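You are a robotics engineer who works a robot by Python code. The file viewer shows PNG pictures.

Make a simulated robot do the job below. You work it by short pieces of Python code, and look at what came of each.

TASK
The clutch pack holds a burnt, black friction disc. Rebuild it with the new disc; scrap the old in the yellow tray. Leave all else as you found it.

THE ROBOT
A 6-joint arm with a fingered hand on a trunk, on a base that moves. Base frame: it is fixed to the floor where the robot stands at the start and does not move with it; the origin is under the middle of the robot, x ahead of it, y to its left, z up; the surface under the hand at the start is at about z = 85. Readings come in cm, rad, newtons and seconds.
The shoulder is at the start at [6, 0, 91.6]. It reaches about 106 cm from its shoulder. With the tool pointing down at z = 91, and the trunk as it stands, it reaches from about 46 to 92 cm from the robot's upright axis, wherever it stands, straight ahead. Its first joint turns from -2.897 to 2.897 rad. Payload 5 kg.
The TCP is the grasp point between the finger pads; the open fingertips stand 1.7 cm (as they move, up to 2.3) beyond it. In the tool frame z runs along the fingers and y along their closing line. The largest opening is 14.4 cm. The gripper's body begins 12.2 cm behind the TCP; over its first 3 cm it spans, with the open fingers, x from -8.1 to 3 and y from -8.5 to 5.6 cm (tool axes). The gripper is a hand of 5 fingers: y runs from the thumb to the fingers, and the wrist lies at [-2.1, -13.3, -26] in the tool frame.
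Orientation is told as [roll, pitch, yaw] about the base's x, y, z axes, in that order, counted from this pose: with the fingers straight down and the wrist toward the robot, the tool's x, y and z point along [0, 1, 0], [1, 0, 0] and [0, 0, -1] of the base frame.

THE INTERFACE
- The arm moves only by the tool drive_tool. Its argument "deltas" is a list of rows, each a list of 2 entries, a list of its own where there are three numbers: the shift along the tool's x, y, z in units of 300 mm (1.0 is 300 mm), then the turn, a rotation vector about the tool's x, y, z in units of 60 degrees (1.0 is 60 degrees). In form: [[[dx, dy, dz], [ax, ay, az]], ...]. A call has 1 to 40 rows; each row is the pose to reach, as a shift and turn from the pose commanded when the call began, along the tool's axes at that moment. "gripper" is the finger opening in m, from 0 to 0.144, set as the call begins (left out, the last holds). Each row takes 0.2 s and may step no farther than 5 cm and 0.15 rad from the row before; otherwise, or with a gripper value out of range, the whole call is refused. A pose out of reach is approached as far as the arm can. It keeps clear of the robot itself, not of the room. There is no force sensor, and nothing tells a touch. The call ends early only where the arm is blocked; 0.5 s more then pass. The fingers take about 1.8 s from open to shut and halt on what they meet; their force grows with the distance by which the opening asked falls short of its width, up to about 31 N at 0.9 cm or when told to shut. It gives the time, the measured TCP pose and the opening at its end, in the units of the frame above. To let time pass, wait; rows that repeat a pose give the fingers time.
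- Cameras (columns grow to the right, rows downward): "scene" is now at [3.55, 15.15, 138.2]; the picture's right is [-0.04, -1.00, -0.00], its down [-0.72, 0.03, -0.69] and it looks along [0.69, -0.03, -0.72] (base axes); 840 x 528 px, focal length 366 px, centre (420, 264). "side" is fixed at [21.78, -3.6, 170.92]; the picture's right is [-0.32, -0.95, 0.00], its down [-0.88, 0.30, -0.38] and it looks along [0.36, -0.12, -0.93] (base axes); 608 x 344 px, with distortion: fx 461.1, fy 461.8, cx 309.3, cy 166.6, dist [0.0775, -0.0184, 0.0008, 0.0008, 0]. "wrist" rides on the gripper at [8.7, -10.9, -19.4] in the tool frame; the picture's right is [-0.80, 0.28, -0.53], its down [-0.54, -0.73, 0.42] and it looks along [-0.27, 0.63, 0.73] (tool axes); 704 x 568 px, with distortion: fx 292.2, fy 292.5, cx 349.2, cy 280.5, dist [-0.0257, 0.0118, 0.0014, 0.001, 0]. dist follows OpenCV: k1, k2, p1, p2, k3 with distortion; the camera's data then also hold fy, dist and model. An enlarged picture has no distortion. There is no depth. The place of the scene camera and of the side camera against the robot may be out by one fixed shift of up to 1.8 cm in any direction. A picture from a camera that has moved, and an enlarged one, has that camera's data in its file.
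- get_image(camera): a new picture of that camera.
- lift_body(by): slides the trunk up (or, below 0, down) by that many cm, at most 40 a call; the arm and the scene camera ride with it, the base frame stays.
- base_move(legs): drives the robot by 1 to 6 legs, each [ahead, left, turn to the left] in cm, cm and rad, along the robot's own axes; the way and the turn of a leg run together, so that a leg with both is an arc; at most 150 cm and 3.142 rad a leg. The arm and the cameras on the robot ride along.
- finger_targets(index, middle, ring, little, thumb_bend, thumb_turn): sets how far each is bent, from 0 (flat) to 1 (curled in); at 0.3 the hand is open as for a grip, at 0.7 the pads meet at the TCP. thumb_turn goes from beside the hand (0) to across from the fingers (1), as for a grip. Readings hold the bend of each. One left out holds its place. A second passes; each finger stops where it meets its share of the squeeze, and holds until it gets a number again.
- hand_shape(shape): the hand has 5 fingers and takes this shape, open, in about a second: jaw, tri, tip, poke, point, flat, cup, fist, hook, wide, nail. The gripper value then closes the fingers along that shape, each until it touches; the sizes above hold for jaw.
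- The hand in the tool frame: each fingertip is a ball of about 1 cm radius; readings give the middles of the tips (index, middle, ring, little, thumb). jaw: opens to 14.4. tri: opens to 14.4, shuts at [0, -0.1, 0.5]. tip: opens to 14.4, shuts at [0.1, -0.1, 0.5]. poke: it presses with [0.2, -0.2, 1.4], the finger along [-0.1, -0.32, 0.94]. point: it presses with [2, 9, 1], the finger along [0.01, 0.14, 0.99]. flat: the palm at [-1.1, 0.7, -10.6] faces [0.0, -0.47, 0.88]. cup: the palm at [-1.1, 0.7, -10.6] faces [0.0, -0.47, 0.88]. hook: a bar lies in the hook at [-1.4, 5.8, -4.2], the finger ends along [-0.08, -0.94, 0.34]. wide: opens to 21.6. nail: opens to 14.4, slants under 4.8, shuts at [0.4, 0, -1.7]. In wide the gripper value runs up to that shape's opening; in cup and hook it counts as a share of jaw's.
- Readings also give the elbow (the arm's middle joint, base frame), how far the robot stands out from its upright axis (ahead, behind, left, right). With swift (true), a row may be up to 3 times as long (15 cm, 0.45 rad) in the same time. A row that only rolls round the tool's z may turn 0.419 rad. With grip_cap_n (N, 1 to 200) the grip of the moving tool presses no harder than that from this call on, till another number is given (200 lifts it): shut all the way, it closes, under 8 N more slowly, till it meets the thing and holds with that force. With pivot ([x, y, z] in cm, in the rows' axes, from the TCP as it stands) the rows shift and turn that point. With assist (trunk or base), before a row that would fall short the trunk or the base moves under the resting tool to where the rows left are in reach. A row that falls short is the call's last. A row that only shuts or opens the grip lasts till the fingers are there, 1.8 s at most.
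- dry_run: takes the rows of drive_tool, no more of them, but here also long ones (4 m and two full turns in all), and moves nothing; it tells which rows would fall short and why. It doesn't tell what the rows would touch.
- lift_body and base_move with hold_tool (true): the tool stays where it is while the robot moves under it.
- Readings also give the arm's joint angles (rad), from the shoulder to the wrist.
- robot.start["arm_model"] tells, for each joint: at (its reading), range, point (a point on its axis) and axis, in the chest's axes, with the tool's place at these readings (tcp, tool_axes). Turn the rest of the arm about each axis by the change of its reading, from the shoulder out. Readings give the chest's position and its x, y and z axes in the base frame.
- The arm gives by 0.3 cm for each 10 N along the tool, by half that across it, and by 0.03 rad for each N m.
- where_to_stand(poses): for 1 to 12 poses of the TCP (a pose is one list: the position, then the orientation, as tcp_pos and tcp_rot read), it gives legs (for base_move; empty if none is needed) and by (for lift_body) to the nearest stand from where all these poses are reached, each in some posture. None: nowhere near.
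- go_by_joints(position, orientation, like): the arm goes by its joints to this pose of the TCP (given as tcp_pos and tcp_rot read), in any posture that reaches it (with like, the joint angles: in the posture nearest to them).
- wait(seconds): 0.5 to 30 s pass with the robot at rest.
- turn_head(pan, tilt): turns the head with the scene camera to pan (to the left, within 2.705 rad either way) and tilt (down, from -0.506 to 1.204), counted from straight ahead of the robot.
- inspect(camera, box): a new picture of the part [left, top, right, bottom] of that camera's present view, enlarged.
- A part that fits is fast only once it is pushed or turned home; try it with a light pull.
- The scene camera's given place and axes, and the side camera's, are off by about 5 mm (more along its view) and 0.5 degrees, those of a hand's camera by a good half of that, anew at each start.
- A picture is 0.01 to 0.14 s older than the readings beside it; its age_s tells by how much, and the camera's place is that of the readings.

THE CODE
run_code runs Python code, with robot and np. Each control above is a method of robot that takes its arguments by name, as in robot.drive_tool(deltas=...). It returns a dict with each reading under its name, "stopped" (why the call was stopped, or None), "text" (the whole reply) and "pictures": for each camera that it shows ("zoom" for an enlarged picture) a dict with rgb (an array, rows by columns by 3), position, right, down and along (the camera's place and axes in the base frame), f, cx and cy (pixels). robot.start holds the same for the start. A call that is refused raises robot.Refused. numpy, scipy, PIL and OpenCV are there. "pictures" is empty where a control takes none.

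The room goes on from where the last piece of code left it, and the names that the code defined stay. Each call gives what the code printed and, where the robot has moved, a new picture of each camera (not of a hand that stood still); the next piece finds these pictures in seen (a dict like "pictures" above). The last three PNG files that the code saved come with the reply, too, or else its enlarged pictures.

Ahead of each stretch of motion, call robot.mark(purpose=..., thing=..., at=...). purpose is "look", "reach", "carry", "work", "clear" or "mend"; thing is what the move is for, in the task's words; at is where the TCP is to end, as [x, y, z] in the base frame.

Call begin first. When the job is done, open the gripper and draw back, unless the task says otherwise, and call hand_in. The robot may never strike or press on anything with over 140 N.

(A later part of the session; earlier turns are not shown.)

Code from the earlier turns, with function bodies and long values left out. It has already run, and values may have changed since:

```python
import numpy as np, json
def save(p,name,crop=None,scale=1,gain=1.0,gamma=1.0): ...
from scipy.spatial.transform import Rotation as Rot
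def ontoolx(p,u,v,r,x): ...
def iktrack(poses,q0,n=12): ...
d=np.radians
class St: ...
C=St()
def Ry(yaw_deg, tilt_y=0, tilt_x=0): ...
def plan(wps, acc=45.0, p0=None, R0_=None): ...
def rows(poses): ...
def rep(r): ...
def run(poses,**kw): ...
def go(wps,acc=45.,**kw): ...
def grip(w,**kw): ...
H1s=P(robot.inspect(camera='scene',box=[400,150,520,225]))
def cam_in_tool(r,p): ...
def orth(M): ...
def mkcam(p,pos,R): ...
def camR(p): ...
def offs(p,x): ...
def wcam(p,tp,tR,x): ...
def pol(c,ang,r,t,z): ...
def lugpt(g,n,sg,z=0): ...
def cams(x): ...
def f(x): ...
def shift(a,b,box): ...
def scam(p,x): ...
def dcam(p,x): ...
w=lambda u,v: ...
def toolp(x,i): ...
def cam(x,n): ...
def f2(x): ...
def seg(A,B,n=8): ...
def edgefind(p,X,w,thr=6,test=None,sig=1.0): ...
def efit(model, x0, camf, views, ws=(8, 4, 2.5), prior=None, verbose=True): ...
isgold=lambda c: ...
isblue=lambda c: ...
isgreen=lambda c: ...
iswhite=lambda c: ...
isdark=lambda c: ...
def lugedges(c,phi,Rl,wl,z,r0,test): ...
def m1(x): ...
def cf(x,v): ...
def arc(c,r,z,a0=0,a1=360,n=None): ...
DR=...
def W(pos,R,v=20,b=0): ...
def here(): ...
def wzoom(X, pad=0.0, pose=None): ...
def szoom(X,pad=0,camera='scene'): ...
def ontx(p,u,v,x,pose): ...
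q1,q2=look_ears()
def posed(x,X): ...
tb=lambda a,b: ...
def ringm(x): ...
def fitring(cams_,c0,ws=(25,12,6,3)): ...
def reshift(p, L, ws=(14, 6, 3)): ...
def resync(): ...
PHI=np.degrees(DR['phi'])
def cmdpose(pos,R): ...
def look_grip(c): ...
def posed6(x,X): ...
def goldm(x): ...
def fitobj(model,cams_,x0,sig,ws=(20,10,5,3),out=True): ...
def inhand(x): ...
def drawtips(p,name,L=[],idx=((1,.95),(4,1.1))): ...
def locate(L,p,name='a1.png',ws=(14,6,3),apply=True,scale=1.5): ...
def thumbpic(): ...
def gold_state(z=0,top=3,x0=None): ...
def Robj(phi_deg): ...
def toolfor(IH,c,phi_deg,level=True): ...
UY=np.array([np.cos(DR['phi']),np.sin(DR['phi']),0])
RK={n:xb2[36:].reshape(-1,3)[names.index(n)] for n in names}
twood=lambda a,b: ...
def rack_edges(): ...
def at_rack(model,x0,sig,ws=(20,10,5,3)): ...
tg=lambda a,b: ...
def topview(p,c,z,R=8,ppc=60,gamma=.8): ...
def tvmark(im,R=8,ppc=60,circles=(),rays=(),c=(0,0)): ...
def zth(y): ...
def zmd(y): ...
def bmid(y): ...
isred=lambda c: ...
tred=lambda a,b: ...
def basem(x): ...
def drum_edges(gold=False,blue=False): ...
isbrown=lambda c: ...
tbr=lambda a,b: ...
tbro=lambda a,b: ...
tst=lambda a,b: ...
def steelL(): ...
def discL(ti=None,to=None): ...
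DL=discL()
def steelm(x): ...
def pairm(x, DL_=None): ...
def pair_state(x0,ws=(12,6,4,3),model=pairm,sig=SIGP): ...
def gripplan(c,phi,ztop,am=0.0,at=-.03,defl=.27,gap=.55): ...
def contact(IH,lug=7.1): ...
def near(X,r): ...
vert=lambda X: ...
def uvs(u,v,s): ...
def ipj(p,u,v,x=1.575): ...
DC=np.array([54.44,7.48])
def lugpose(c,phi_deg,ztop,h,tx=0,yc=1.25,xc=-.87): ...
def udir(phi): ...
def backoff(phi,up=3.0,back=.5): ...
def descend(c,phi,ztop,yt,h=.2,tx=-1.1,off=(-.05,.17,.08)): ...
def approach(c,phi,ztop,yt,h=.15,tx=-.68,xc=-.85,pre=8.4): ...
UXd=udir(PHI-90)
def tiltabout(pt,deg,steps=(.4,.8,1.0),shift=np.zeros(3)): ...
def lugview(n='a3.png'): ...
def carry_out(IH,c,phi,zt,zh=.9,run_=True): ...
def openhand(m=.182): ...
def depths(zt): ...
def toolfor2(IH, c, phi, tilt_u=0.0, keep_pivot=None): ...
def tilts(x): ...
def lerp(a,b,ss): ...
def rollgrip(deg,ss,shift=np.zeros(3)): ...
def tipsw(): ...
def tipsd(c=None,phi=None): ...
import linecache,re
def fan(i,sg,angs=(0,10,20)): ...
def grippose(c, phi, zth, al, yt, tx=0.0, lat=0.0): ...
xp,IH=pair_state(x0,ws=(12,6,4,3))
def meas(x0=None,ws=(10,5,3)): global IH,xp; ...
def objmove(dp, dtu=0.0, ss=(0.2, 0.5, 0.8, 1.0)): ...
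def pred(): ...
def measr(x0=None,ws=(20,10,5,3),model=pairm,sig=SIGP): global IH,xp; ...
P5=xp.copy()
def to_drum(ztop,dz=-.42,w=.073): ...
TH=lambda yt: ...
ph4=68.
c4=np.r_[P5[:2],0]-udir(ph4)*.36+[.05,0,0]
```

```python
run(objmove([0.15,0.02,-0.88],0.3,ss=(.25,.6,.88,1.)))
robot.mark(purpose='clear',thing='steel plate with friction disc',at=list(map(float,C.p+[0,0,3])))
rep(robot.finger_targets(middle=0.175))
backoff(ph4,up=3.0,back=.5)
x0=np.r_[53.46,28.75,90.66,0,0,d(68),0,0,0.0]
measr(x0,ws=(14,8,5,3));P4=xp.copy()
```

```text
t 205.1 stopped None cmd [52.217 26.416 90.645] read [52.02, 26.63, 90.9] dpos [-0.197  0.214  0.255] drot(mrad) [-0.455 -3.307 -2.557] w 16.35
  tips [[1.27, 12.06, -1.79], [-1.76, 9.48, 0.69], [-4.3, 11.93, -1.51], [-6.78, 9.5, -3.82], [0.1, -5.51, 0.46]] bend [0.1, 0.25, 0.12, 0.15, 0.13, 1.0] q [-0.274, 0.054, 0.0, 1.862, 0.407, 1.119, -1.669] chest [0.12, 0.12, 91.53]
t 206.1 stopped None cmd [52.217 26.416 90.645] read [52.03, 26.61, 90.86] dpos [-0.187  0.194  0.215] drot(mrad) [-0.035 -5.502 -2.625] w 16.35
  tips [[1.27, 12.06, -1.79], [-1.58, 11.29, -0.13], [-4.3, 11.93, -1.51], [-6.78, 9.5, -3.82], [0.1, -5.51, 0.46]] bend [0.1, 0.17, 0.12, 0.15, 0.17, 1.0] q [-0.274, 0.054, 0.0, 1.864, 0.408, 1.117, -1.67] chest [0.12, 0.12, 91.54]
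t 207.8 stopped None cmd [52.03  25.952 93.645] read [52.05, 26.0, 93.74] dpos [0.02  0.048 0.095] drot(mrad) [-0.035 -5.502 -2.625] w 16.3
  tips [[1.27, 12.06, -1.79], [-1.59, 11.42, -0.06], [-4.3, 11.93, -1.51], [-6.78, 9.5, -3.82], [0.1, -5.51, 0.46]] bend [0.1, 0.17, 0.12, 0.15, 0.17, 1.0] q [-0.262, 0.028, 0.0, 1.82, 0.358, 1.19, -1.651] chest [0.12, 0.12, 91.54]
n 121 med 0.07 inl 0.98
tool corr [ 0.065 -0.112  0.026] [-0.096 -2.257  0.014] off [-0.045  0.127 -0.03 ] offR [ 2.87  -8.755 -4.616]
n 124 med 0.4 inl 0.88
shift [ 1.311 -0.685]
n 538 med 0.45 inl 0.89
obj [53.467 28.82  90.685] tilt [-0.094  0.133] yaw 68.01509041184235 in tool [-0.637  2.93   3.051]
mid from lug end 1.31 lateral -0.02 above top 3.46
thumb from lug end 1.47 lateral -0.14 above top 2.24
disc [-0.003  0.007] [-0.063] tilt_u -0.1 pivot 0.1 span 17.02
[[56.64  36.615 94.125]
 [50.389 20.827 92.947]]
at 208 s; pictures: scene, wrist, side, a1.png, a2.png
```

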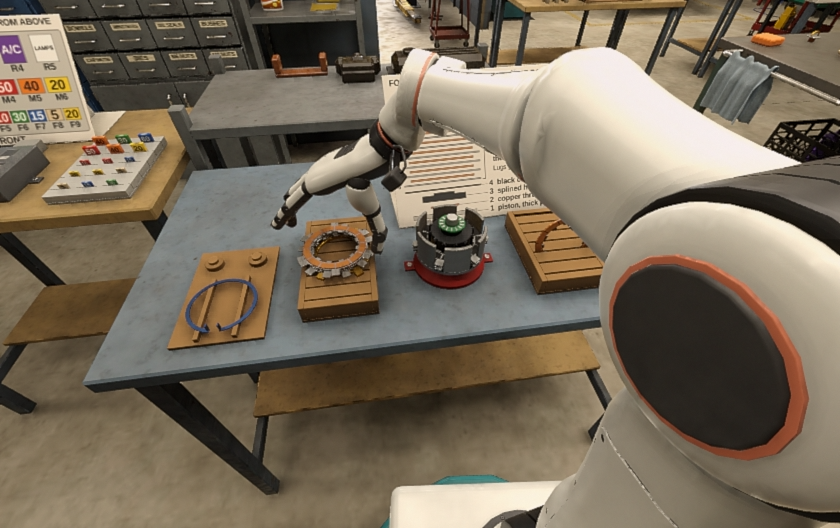

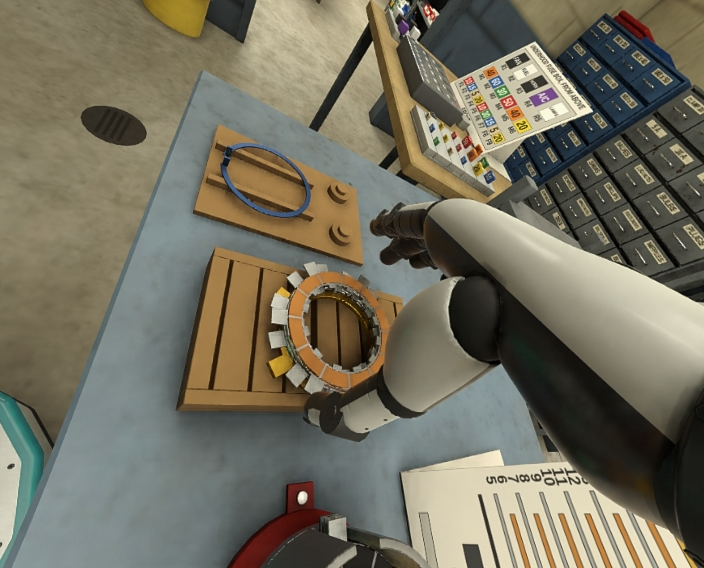

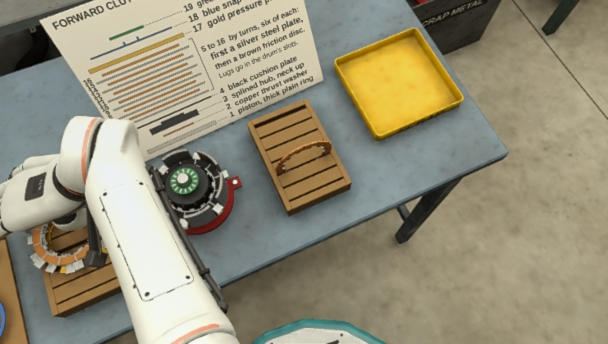

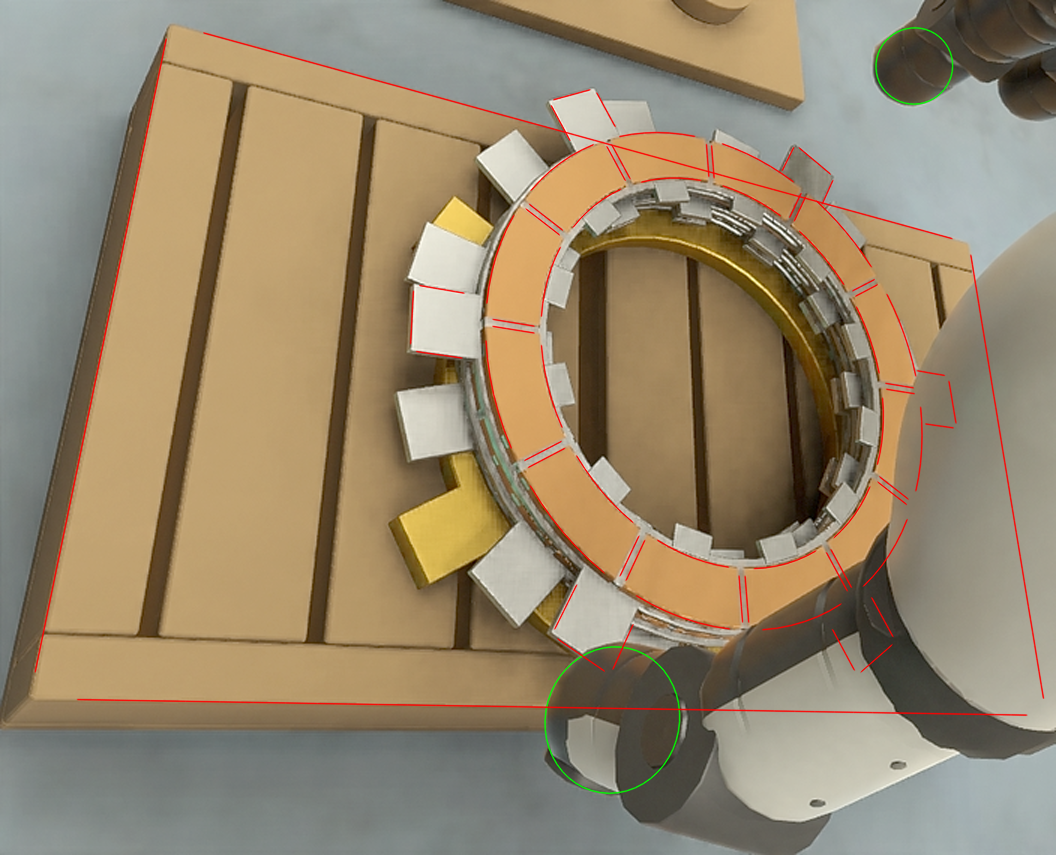

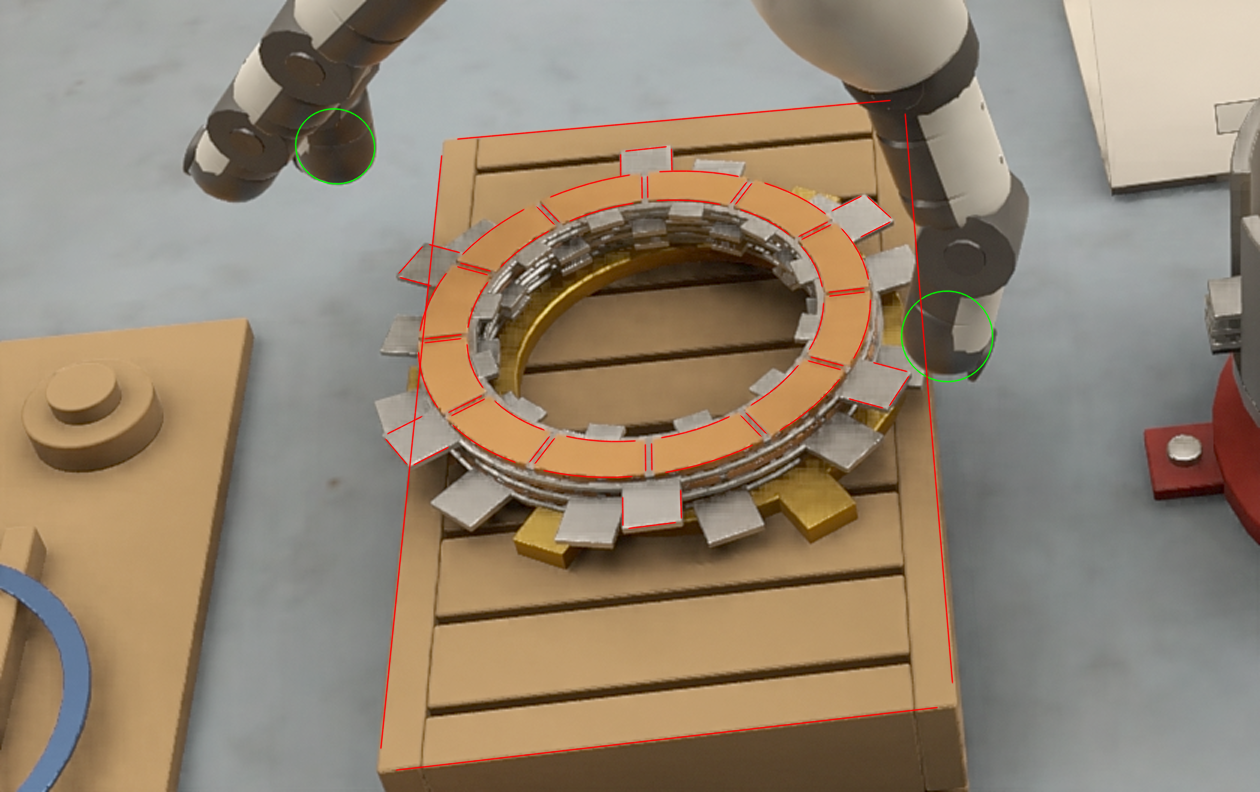

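```python
for i,(a,b,r) in enumerate(C.log[:16]):
    print(i,r['t'],np.round(a,2),r['tcp_rot'],r['shape'],r['width'],r['fingertips'])
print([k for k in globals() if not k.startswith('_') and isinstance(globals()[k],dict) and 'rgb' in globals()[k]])
print(RK)
p=szoom(np.array([[45,-6,85],[67,-6,89],[67,-22,89],[46,-22,85],[53,-14,98]]),3,'side');save(p,'a1.png',gamma=.8,scale=1.3)
p=szoom(np.r_[arc(DR['c'],7.3,-4),arc(DR['c'],7.3,2)],0);save(p,'a2.png',gamma=.6,scale=1.3)
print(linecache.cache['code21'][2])
```

```text
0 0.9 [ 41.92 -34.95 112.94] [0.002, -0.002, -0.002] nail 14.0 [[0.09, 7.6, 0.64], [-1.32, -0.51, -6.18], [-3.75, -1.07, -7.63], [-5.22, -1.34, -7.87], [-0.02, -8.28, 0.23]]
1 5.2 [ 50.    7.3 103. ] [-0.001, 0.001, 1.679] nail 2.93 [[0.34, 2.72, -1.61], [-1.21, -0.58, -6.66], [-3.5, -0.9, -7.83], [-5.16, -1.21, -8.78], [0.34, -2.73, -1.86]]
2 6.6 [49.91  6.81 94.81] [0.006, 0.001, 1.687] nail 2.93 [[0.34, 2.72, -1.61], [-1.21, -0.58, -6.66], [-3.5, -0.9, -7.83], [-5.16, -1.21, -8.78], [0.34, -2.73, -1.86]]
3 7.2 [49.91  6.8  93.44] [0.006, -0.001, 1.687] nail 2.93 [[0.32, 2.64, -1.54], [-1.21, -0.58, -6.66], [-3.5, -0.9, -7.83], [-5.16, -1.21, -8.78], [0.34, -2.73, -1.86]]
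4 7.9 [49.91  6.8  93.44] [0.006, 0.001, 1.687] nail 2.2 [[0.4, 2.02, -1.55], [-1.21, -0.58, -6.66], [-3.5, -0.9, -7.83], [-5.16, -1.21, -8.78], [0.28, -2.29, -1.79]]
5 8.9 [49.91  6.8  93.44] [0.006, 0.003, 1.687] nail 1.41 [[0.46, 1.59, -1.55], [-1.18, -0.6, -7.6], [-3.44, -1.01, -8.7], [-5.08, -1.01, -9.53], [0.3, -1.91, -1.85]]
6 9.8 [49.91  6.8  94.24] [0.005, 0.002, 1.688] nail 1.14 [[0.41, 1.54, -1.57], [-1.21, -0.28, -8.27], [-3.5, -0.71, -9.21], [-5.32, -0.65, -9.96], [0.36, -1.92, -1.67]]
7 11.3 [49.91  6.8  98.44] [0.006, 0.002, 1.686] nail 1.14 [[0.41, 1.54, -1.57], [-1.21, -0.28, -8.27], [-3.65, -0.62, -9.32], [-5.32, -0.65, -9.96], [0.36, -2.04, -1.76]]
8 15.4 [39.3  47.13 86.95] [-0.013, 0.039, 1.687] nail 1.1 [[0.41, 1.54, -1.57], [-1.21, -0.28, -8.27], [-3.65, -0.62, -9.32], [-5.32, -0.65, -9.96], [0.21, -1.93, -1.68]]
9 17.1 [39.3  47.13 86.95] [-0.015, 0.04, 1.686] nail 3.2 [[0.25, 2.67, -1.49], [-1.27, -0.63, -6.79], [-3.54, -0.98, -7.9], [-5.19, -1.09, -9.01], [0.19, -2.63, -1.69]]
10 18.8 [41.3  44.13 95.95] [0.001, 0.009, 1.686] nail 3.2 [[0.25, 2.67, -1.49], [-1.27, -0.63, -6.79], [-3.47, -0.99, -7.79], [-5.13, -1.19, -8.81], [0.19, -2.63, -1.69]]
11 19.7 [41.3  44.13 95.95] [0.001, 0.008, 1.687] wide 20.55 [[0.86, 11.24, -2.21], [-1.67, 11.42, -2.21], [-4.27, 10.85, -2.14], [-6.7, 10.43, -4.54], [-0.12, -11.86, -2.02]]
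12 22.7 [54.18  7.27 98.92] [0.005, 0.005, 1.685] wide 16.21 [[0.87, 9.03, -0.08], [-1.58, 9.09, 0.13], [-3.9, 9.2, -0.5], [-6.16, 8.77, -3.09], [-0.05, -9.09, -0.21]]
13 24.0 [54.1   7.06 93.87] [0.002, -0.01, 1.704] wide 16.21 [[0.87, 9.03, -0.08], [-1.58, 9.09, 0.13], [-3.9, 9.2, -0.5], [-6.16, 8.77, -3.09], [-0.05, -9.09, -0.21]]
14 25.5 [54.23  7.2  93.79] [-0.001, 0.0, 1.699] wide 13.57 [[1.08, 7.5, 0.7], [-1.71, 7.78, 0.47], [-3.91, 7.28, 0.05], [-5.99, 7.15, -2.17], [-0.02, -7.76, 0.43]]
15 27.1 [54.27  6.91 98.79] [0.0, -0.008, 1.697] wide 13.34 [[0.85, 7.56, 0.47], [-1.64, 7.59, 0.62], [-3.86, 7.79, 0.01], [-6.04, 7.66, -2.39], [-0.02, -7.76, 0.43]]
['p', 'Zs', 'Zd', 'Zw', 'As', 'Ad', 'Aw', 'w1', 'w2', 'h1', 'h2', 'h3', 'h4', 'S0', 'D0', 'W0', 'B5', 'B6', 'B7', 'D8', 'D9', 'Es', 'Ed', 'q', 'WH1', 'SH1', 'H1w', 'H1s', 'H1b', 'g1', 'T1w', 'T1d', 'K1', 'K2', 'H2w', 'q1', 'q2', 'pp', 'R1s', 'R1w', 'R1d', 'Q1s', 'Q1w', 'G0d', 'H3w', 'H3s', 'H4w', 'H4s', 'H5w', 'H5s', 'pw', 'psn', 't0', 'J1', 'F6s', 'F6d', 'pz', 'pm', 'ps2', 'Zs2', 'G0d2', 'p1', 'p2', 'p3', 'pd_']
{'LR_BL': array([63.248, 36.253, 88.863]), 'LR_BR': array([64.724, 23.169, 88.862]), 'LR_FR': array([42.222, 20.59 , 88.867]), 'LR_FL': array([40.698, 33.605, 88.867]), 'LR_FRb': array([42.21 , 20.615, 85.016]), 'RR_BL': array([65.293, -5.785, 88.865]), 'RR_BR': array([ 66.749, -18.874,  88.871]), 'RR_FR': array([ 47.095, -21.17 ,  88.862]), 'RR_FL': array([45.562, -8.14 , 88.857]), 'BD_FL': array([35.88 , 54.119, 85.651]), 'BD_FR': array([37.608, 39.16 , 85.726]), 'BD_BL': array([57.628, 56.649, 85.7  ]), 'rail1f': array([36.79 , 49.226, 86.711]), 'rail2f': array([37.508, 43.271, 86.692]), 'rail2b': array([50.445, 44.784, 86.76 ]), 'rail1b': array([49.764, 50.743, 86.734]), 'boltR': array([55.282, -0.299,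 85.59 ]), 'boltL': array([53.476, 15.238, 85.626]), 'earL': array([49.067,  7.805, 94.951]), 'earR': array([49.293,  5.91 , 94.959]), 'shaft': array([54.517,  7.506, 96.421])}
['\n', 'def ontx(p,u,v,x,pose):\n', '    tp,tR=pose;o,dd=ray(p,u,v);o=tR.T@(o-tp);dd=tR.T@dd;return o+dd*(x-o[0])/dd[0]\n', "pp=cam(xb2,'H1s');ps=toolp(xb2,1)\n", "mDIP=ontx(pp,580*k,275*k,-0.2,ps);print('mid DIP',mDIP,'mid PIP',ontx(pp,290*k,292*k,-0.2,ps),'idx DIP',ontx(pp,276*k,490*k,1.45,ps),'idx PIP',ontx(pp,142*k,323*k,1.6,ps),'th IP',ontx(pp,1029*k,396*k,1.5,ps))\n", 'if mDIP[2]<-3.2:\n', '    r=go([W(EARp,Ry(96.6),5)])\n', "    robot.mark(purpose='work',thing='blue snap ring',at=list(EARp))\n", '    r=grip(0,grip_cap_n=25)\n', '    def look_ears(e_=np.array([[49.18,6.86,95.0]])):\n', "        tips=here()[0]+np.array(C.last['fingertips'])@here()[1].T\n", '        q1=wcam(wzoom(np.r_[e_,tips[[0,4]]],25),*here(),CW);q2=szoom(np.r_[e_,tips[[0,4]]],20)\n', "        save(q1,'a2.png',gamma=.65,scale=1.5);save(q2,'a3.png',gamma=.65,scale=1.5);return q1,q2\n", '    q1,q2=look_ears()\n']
at 208 s; pictures: a1.png, a2.png
```

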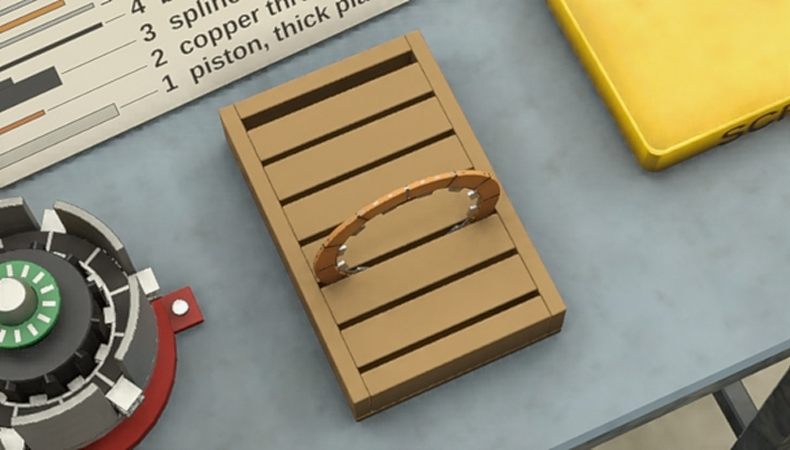

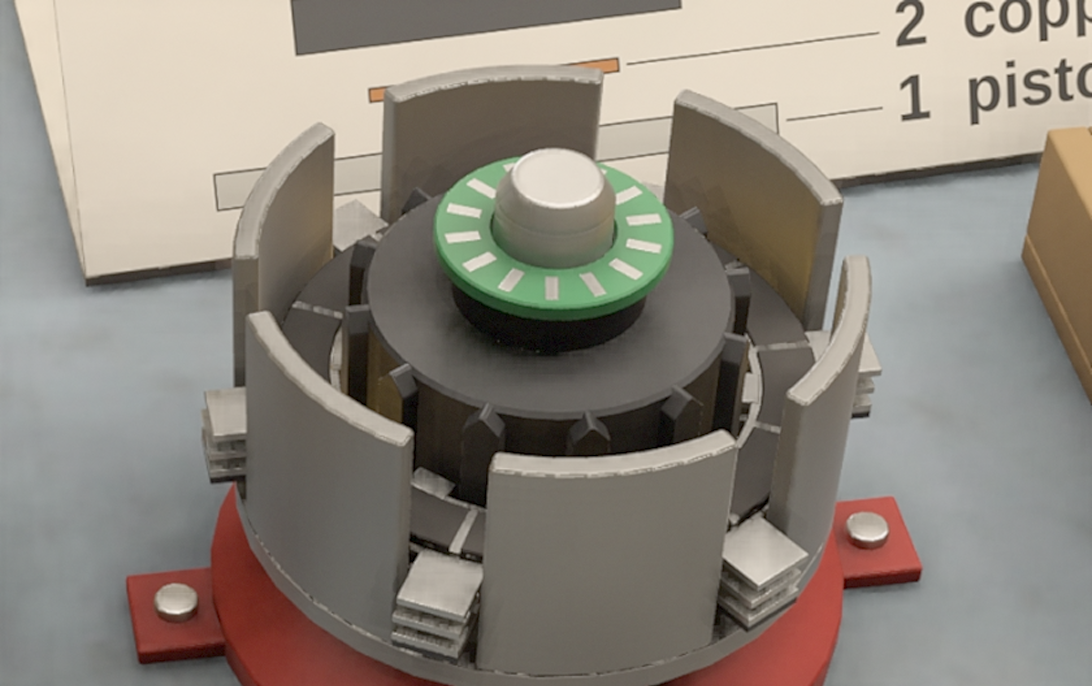

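```python
save(H1s,'a1.png',gamma=.7,scale=1.5);save(q1,'a2.png',gamma=.6,scale=1.5);save(q2,'a3.png',gamma=.6,scale=1.5)
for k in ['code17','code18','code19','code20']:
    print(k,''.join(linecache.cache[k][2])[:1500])
```

```text
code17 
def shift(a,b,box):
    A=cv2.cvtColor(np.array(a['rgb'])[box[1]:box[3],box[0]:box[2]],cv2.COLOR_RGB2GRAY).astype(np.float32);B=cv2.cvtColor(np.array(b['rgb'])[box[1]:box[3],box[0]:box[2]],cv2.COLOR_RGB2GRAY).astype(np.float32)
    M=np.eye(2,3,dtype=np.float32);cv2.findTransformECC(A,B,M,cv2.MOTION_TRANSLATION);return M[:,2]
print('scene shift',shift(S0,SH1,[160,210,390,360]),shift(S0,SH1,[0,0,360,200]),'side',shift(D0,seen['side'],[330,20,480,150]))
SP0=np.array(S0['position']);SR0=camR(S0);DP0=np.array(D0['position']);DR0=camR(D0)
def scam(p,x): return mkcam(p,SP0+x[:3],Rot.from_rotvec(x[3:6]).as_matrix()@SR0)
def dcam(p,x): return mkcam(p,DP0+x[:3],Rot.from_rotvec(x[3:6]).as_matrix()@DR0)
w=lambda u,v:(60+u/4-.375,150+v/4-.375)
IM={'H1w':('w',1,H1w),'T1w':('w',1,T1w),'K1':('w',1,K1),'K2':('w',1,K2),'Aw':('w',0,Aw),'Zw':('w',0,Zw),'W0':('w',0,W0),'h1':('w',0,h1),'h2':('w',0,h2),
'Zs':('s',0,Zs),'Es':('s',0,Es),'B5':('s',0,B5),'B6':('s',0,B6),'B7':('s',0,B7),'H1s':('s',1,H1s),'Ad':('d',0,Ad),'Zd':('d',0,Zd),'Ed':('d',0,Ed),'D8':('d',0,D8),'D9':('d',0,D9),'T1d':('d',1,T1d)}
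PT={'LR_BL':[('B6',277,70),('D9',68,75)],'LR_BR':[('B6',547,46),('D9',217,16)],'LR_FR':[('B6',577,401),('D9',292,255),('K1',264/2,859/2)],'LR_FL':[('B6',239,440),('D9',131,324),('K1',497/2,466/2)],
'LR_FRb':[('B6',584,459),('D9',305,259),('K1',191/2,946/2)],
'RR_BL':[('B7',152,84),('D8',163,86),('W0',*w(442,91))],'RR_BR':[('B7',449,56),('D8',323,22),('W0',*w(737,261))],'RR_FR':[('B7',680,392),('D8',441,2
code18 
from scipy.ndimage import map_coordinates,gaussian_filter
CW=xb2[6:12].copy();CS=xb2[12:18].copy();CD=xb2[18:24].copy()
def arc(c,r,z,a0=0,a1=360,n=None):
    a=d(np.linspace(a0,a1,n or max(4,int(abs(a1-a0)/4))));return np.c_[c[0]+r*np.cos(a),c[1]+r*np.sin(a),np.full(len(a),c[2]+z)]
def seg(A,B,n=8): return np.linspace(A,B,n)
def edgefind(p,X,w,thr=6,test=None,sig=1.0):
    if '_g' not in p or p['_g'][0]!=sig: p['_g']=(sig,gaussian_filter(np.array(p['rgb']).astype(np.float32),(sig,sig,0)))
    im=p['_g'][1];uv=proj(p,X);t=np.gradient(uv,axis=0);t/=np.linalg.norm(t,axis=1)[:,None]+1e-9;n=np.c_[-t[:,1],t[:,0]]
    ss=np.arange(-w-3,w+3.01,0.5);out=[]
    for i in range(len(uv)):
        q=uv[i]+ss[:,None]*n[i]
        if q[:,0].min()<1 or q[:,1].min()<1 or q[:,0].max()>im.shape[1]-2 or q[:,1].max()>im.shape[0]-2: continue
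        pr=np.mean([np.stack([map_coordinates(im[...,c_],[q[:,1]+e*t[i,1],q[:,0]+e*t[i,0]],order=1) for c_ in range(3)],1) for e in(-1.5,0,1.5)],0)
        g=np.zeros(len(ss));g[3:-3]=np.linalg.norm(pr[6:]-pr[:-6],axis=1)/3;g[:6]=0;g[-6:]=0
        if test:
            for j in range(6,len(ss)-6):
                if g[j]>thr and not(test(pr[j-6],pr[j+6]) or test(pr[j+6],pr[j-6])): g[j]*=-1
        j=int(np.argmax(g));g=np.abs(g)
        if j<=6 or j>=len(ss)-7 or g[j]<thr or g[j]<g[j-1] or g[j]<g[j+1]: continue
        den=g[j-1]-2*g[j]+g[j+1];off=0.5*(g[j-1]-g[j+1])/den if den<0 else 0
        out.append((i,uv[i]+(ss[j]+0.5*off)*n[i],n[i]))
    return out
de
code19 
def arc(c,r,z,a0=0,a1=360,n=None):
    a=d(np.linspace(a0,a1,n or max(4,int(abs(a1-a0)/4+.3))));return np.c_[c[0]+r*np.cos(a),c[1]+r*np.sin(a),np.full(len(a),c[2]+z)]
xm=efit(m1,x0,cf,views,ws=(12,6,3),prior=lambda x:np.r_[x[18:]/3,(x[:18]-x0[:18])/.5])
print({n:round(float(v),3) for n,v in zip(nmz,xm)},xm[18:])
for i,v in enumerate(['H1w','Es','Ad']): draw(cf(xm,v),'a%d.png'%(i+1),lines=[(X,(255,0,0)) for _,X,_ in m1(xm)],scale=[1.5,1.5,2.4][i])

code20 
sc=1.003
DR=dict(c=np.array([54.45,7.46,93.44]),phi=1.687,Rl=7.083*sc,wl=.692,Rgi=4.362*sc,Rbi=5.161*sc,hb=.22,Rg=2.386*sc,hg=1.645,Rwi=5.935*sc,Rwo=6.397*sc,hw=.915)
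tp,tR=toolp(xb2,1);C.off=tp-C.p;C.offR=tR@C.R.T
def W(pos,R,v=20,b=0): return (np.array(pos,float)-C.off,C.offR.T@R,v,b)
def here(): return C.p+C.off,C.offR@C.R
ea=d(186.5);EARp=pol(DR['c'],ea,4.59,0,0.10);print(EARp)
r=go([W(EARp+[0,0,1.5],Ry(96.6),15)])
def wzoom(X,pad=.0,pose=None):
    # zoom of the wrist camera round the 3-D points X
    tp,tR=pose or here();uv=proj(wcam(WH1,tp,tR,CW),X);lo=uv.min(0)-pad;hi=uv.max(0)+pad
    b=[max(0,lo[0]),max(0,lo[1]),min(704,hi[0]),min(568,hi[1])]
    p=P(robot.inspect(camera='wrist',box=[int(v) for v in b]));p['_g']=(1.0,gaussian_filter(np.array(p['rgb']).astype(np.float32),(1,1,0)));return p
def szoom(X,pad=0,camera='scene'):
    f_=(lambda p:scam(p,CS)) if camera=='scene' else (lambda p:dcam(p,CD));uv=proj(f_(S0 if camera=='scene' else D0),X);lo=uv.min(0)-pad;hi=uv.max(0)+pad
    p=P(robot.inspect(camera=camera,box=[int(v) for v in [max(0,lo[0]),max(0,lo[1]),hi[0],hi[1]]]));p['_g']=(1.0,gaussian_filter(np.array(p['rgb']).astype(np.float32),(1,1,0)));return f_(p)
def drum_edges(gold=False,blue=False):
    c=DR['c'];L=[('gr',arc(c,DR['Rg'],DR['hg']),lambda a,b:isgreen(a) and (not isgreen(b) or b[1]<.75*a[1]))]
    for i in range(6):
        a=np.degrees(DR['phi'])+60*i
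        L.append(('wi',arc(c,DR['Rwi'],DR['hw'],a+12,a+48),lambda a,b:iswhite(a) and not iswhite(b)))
at 208 s; pictures: a1.png, a2.png, a3.png
```

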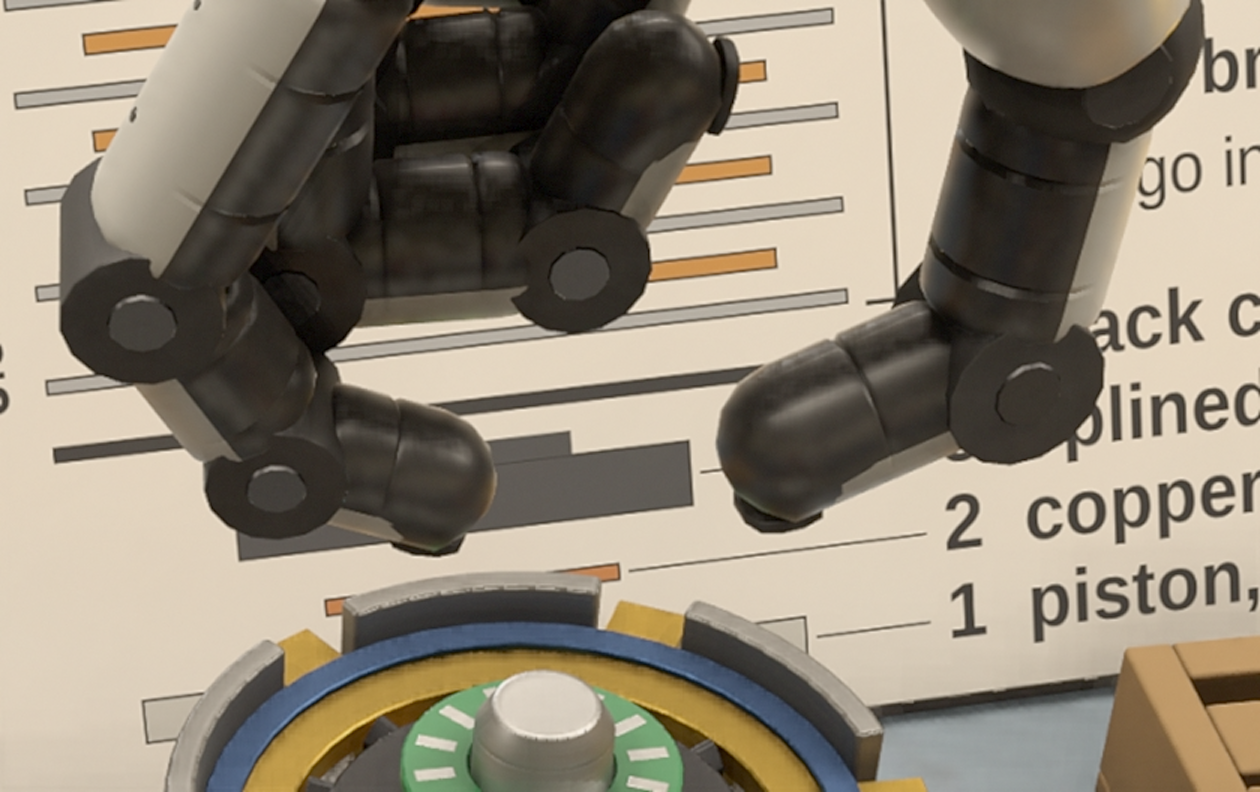

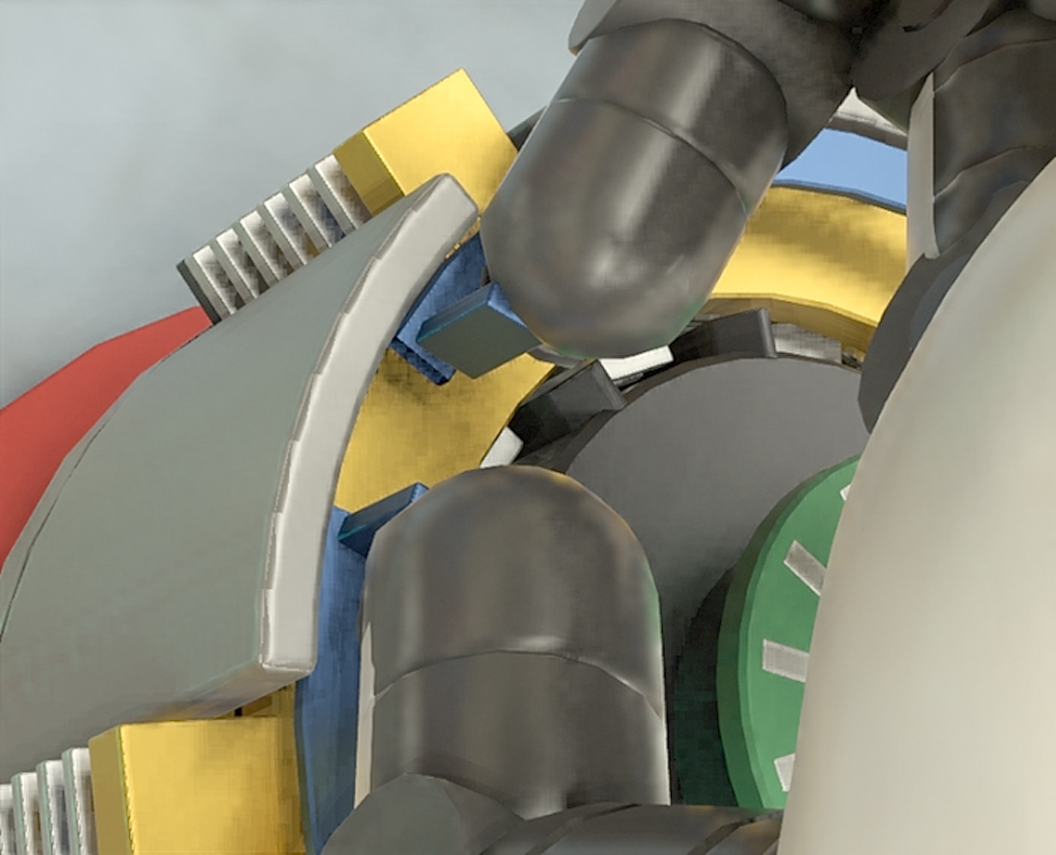

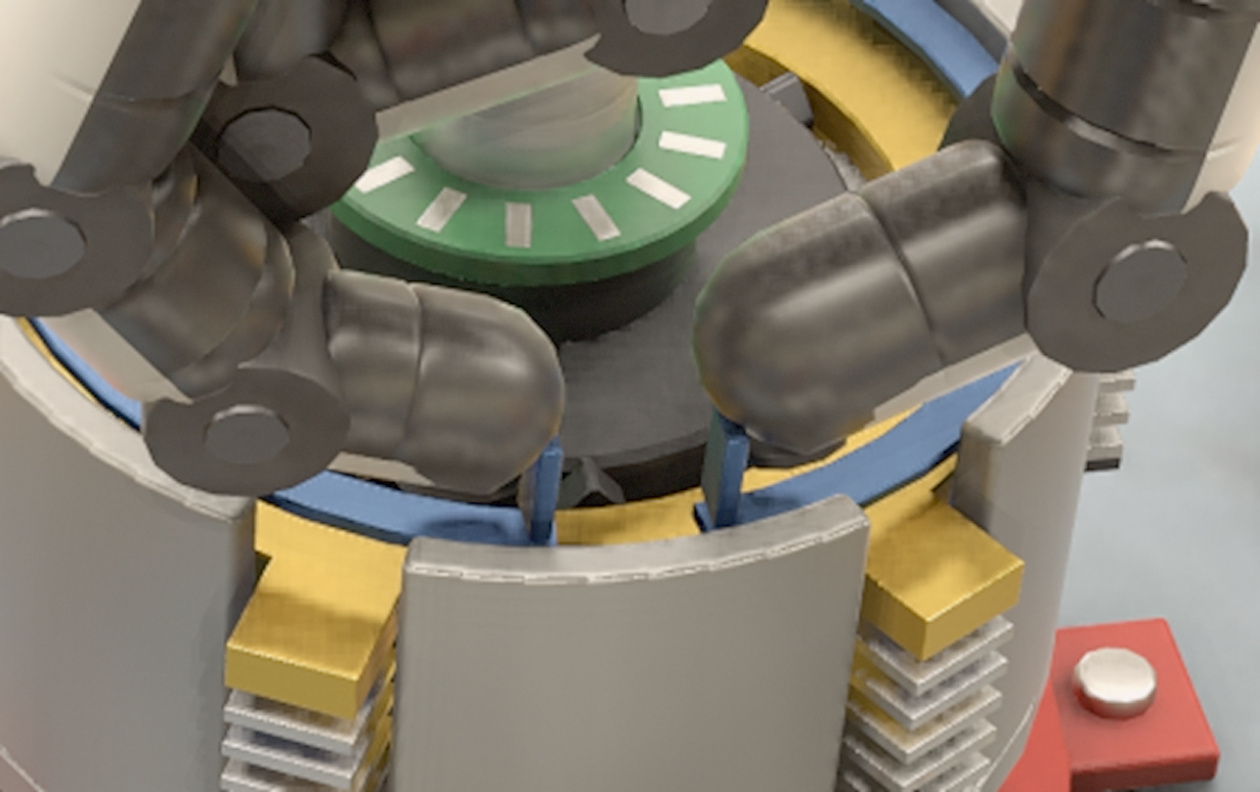

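```python
GREF=[(a,b) for a,b,r in C.log if r['t']==174.9][0]
def openhand(m=.148): rep(robot.finger_targets(index=0.08,middle=m,ring=0.10,little=0.15));return C.last['fingertips'][4][1]
def to_drum2(ztop,w=.073):
    tp,tR=here();R=GREF[1];fin=GREF[0]+np.array([-.02,0,ztop-92.0-.07])
    robot.mark(purpose='reach',thing='steel plate with the burnt disc',at=list(map(float,fin-UY*.95)))
    pre=fin-UY*1.25
    go([(np.r_[C.p[0],C.p[1]-3,98.6],C.R,22,3.5),(np.r_[pre[:2],98.4],R,22,0)],acc=45,gripper=w)
    yt=openhand(.148);dy=UY*np.clip(-4.76-yt,-.1,.1)*.5
    go([(pre+dy+[0,0,2.6],R,12,1.0),(pre+dy+[0,0,.1],R,8,.25),(fin+dy-UY*.95,R,3,0)],acc=30)
    return fin+dy
fin=to_drum2(91.0)
robot.mark(purpose='work',thing='steel plate with the burnt disc',at=list(map(float,fin)))
rep(robot.finger_targets(middle=0.29))
run([(C.p+UY*.97*s,C.R) for s in(.4,.8,1.)])
C.off=np.array([0.,.19,.1]);C.offR=Rot.from_rotvec([.007,.002,0]).as_matrix()
steelp=lambda x:steelm(x)
def meas(x0=None,ws=(10,5,3),model=pairm):
    global xp,IH
    x0=xp.copy() if x0 is None else x0
    xp,IH=pair_state(x0,ws=ws,model=model);tipsd();contact(IH);tu,pv=tilts(xp)
    q=np.r_[xp[:2]-DC[:2],0];print('plate along %.2f lateral(+front) %.2f tilt_u %.1f pivot %.1f span %.2f'%(q@UY,-q@UXd,tu,pv,np.linalg.norm(np.subtract(C.last['fingertips'][1],C.last['fingertips'][4]))))
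DLb=[(n,X,None) for n,X,t in DL];pairb=lambda x:pairm(x,DLb)
meas(np.r_[DC[0],DC[1],91.0,0,0,d(PHI),0,0,0],ws=(10,5,3),model=pairb)
```

```text
t 210.1 stopped None cmd [54.338  3.502 98.4  ] read [54.45, 3.58, 98.43] dpos [0.112 0.078 0.03 ] drot(mrad) [-1.273 -2.609 -5.466] w 7.3
  tips [[0.82, 4.61, 0.62], [-1.59, 4.57, 0.52], [-3.95, 4.84, 0.03], [-5.99, 5.06, -1.66], [-0.01, -4.85, 0.36]] bend [0.5, 0.5, 0.5, 0.5, 0.5, 1.0] q [0.168, 0.246, 0.0, 1.428, -0.122, 2.107, -2.665] chest [0.14, 0.07, 91.53]
t 211.4 stopped None cmd [54.338  3.502 98.4  ] read [54.44, 3.54, 98.47] dpos [0.102 0.038 0.07 ] drot(mrad) [-1.916  0.321 -5.482] w 13.62
  tips [[1.16, 10.19, -0.56], [-1.48, 10.72, -0.1], [-4.37, 10.69, -1.18], [-6.65, 9.12, -3.38], [-0.01, -4.85, 0.36]] bend [0.21, 0.2, 0.19, 0.2, 0.51, 0.99] q [0.168, 0.246, 0.0, 1.424, -0.126, 2.108, -2.665] chest [0.14, 0.07, 91.54]
t 213.4 stopped None cmd [54.298  3.845 90.89 ] read [54.2, 3.8, 90.98] dpos [-0.098 -0.045  0.09 ] drot(mrad) [-1.916  0.321 -5.482] w 15.99
  tips [[1.5, 12.39, -2.13], [-1.47, 12.05, -0.52], [-4.35, 12.26, -1.95], [-6.76, 9.62, -3.77], [-0.01, -4.85, 0.36]] bend [0.08, 0.14, 0.1, 0.15, 0.34, 1.0] q [0.162, 0.264, 0.0, 1.588, -0.012, 1.887, -2.644] chest [0.14, 0.07, 91.54]
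t 214.6 stopped None cmd [54.298  3.845 90.89 ] read [54.08, 4.21, 91.12] dpos [-0.218  0.365  0.23 ] drot(mrad) [ 4.374 -0.347 -5.475] w 16.17
  tips [[1.5, 12.39, -2.13], [-1.63, 10.44, 0.3], [-4.41, 12.36, -1.8], [-6.76, 9.62, -3.77], [0.02, -4.99, 0.41]] bend [0.08, 0.21, 0.1, 0.15, 0.32, 1.0] q [0.161, 0.262, 0.0, 1.588, -0.007, 1.89, -2.646] chest [0.13, 0.14, 91.63]
t 215.8 stopped None cmd [54.186  4.808 90.89 ] read [54.08, 4.77, 91.12] dpos [-0.106 -0.038  0.23 ] drot(mrad) [ 3.61  -1.541 -7.472] w 16.64
  tips [[1.5, 12.39, -2.13], [-1.53, 9.86, 0.6], [-4.41, 12.36, -1.8], [-6.76, 9.62, -3.77], [-0.02, -5.51, 0.4]] bend [0.08, 0.23, 0.1, 0.15, 0.11, 1.0] q [0.147, 0.255, 0.0, 1.595, 0.002, 1.876, -2.627] chest [0.07, 0.13, 91.51]
n 139 med 0.23 inl 0.95
tool corr [-0.049 -0.062 -0.113] [-1.452  1.605  0.022] off [-0.049  0.128 -0.013] offR [ 5.152 -0.936 -9.454]
n 33 med 0.29 inl 0.73
shift [ 4.672 -1.397]
n 273 med 0.54 inl 0.79
obj [54.423  7.334 90.979] tilt [-0.587  0.236] yaw 96.10807805429248 in tool [-0.779  2.286 -0.093]
disc offset [-0.011  0.061] dyaw 0.5859329681382829
mid along 7.47 lateral(+front) -0.02 z 90.30
thumb along -7.98 lateral(+front) 0.06 z 90.47
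mid from lug end 0.52 lateral 0.02 above top -0.61
thumb from lug end 0.73 lateral -0.05 above top -0.58
plate along -0.14 lateral(+front) 0.03 tilt_u -0.6 pivot 0.3 span 15.45
at 216 s; pictures: scene, wrist, side, a1.png, a2.png
```

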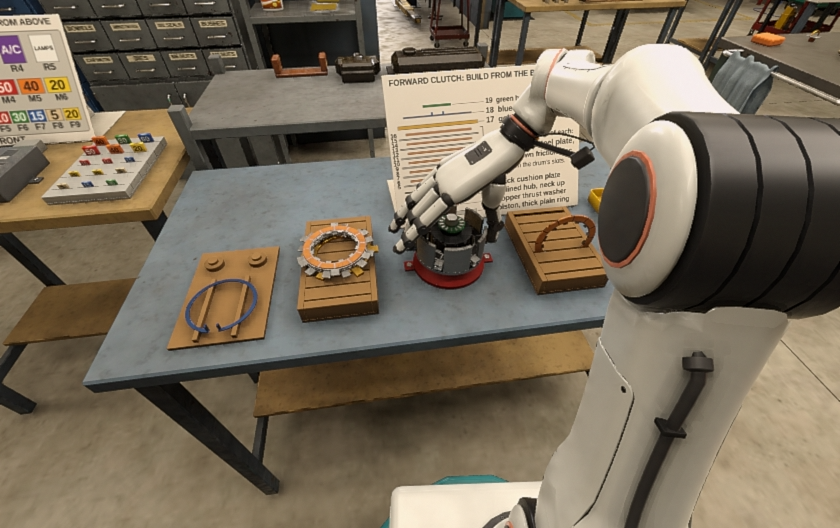

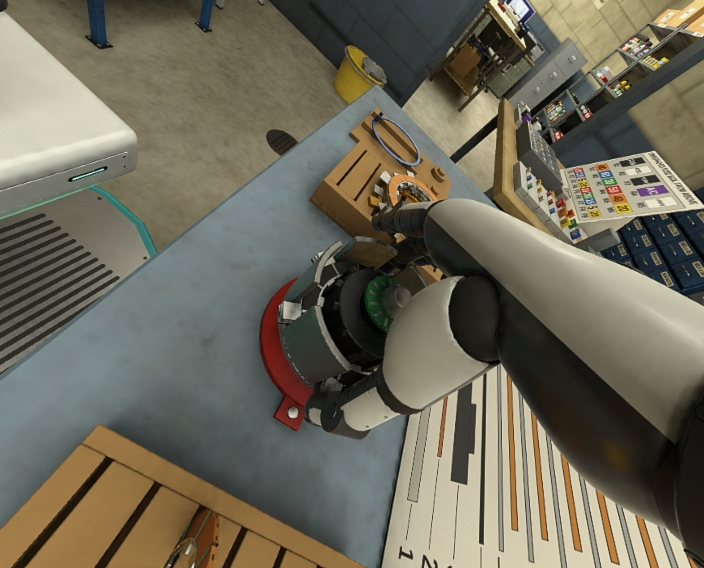

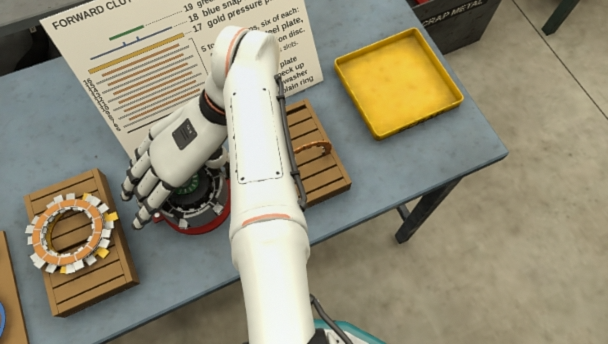

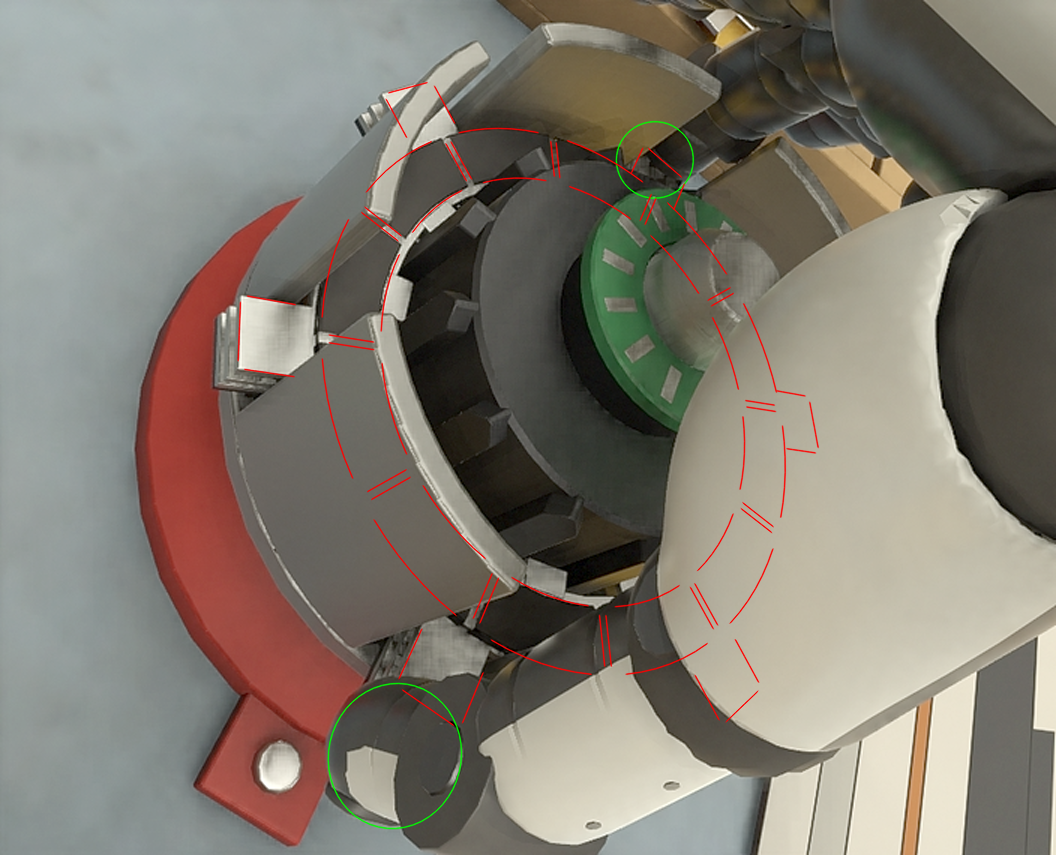

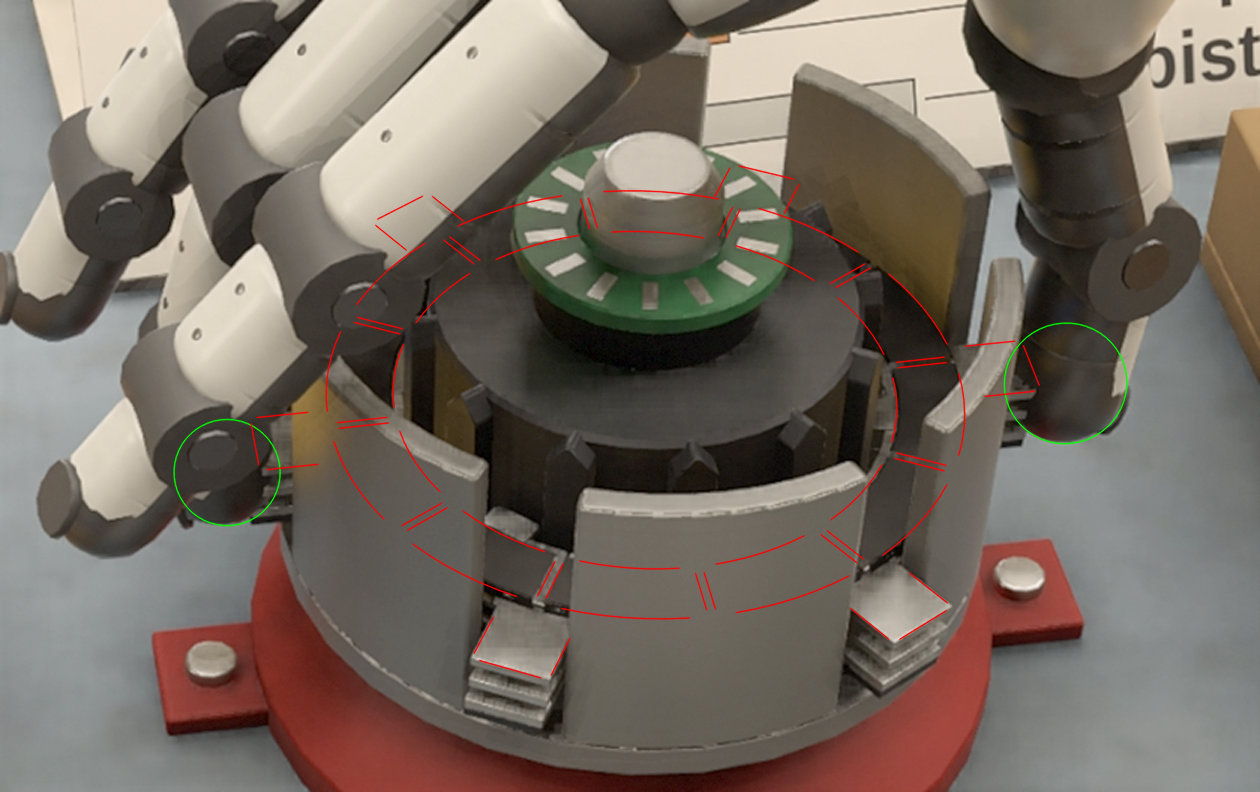

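```python
robot.mark(purpose='carry',thing='steel plate with the burnt disc',at=[54.2,5.0,91.7])
run([(C.p+np.array([0,0,.75])*s+UY*.17*t+UXd*.02*s,C.R) for s,t in((.03,.8),(.3,1),(.68,1),(1.,1))])
C.off=np.array([0.,.12,-.02]);x0=xp.copy();x0[2]+=.45;x0[1]+=.12
meas(x0,model=pairb)
```

```text
t 217.1 stopped None cmd [54.186  4.979 91.64 ] read [54.11, 4.96, 91.81] dpos [-0.076 -0.019  0.17 ] drot(mrad) [-3.869 -0.107 -5.482] w 16.64
  tips [[1.5, 12.39, -2.13], [-1.36, 9.59, 0.61], [-4.41, 12.36, -1.8], [-6.76, 9.62, -3.77], [0.01, -5.59, 0.44]] bend [0.08, 0.24, 0.1, 0.15, 0.09, 1.0] q [0.14, 0.251, 0.0, 1.583, -0.009, 1.888, -2.618] chest [0.09, 0.14, 91.5]
n 139 med 0.22 inl 0.92
tool corr [ 0.011  0.094 -0.122] [-1.663 -0.3    0.045] off [ 0.011  0.214 -0.142] offR [-2.529 -1.401 -7.439]
n 30 med 0.45 inl 0.83
shift [ 2.498 -2.438]
n 263 med 0.61 inl 0.81
obj [54.42   7.394 91.448] tilt [-0.995 -0.377] yaw 96.5360105021537 in tool [-0.679  2.105  0.042]
disc offset [-0.006  0.025] dyaw 0.30671551808162284
mid along 7.43 lateral(+front) 0.06 z 90.83
thumb along -7.81 lateral(+front) -0.02 z 91.10
mid from lug end 0.42 lateral 0.05 above top -0.48
thumb from lug end 0.62 lateral -0.06 above top -0.49
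plate along -0.08 lateral(+front) 0.03 tilt_u -1.0 pivot -0.3 span 15.24
at 217 s; pictures: scene, wrist, side, a1.png, a2.png
```

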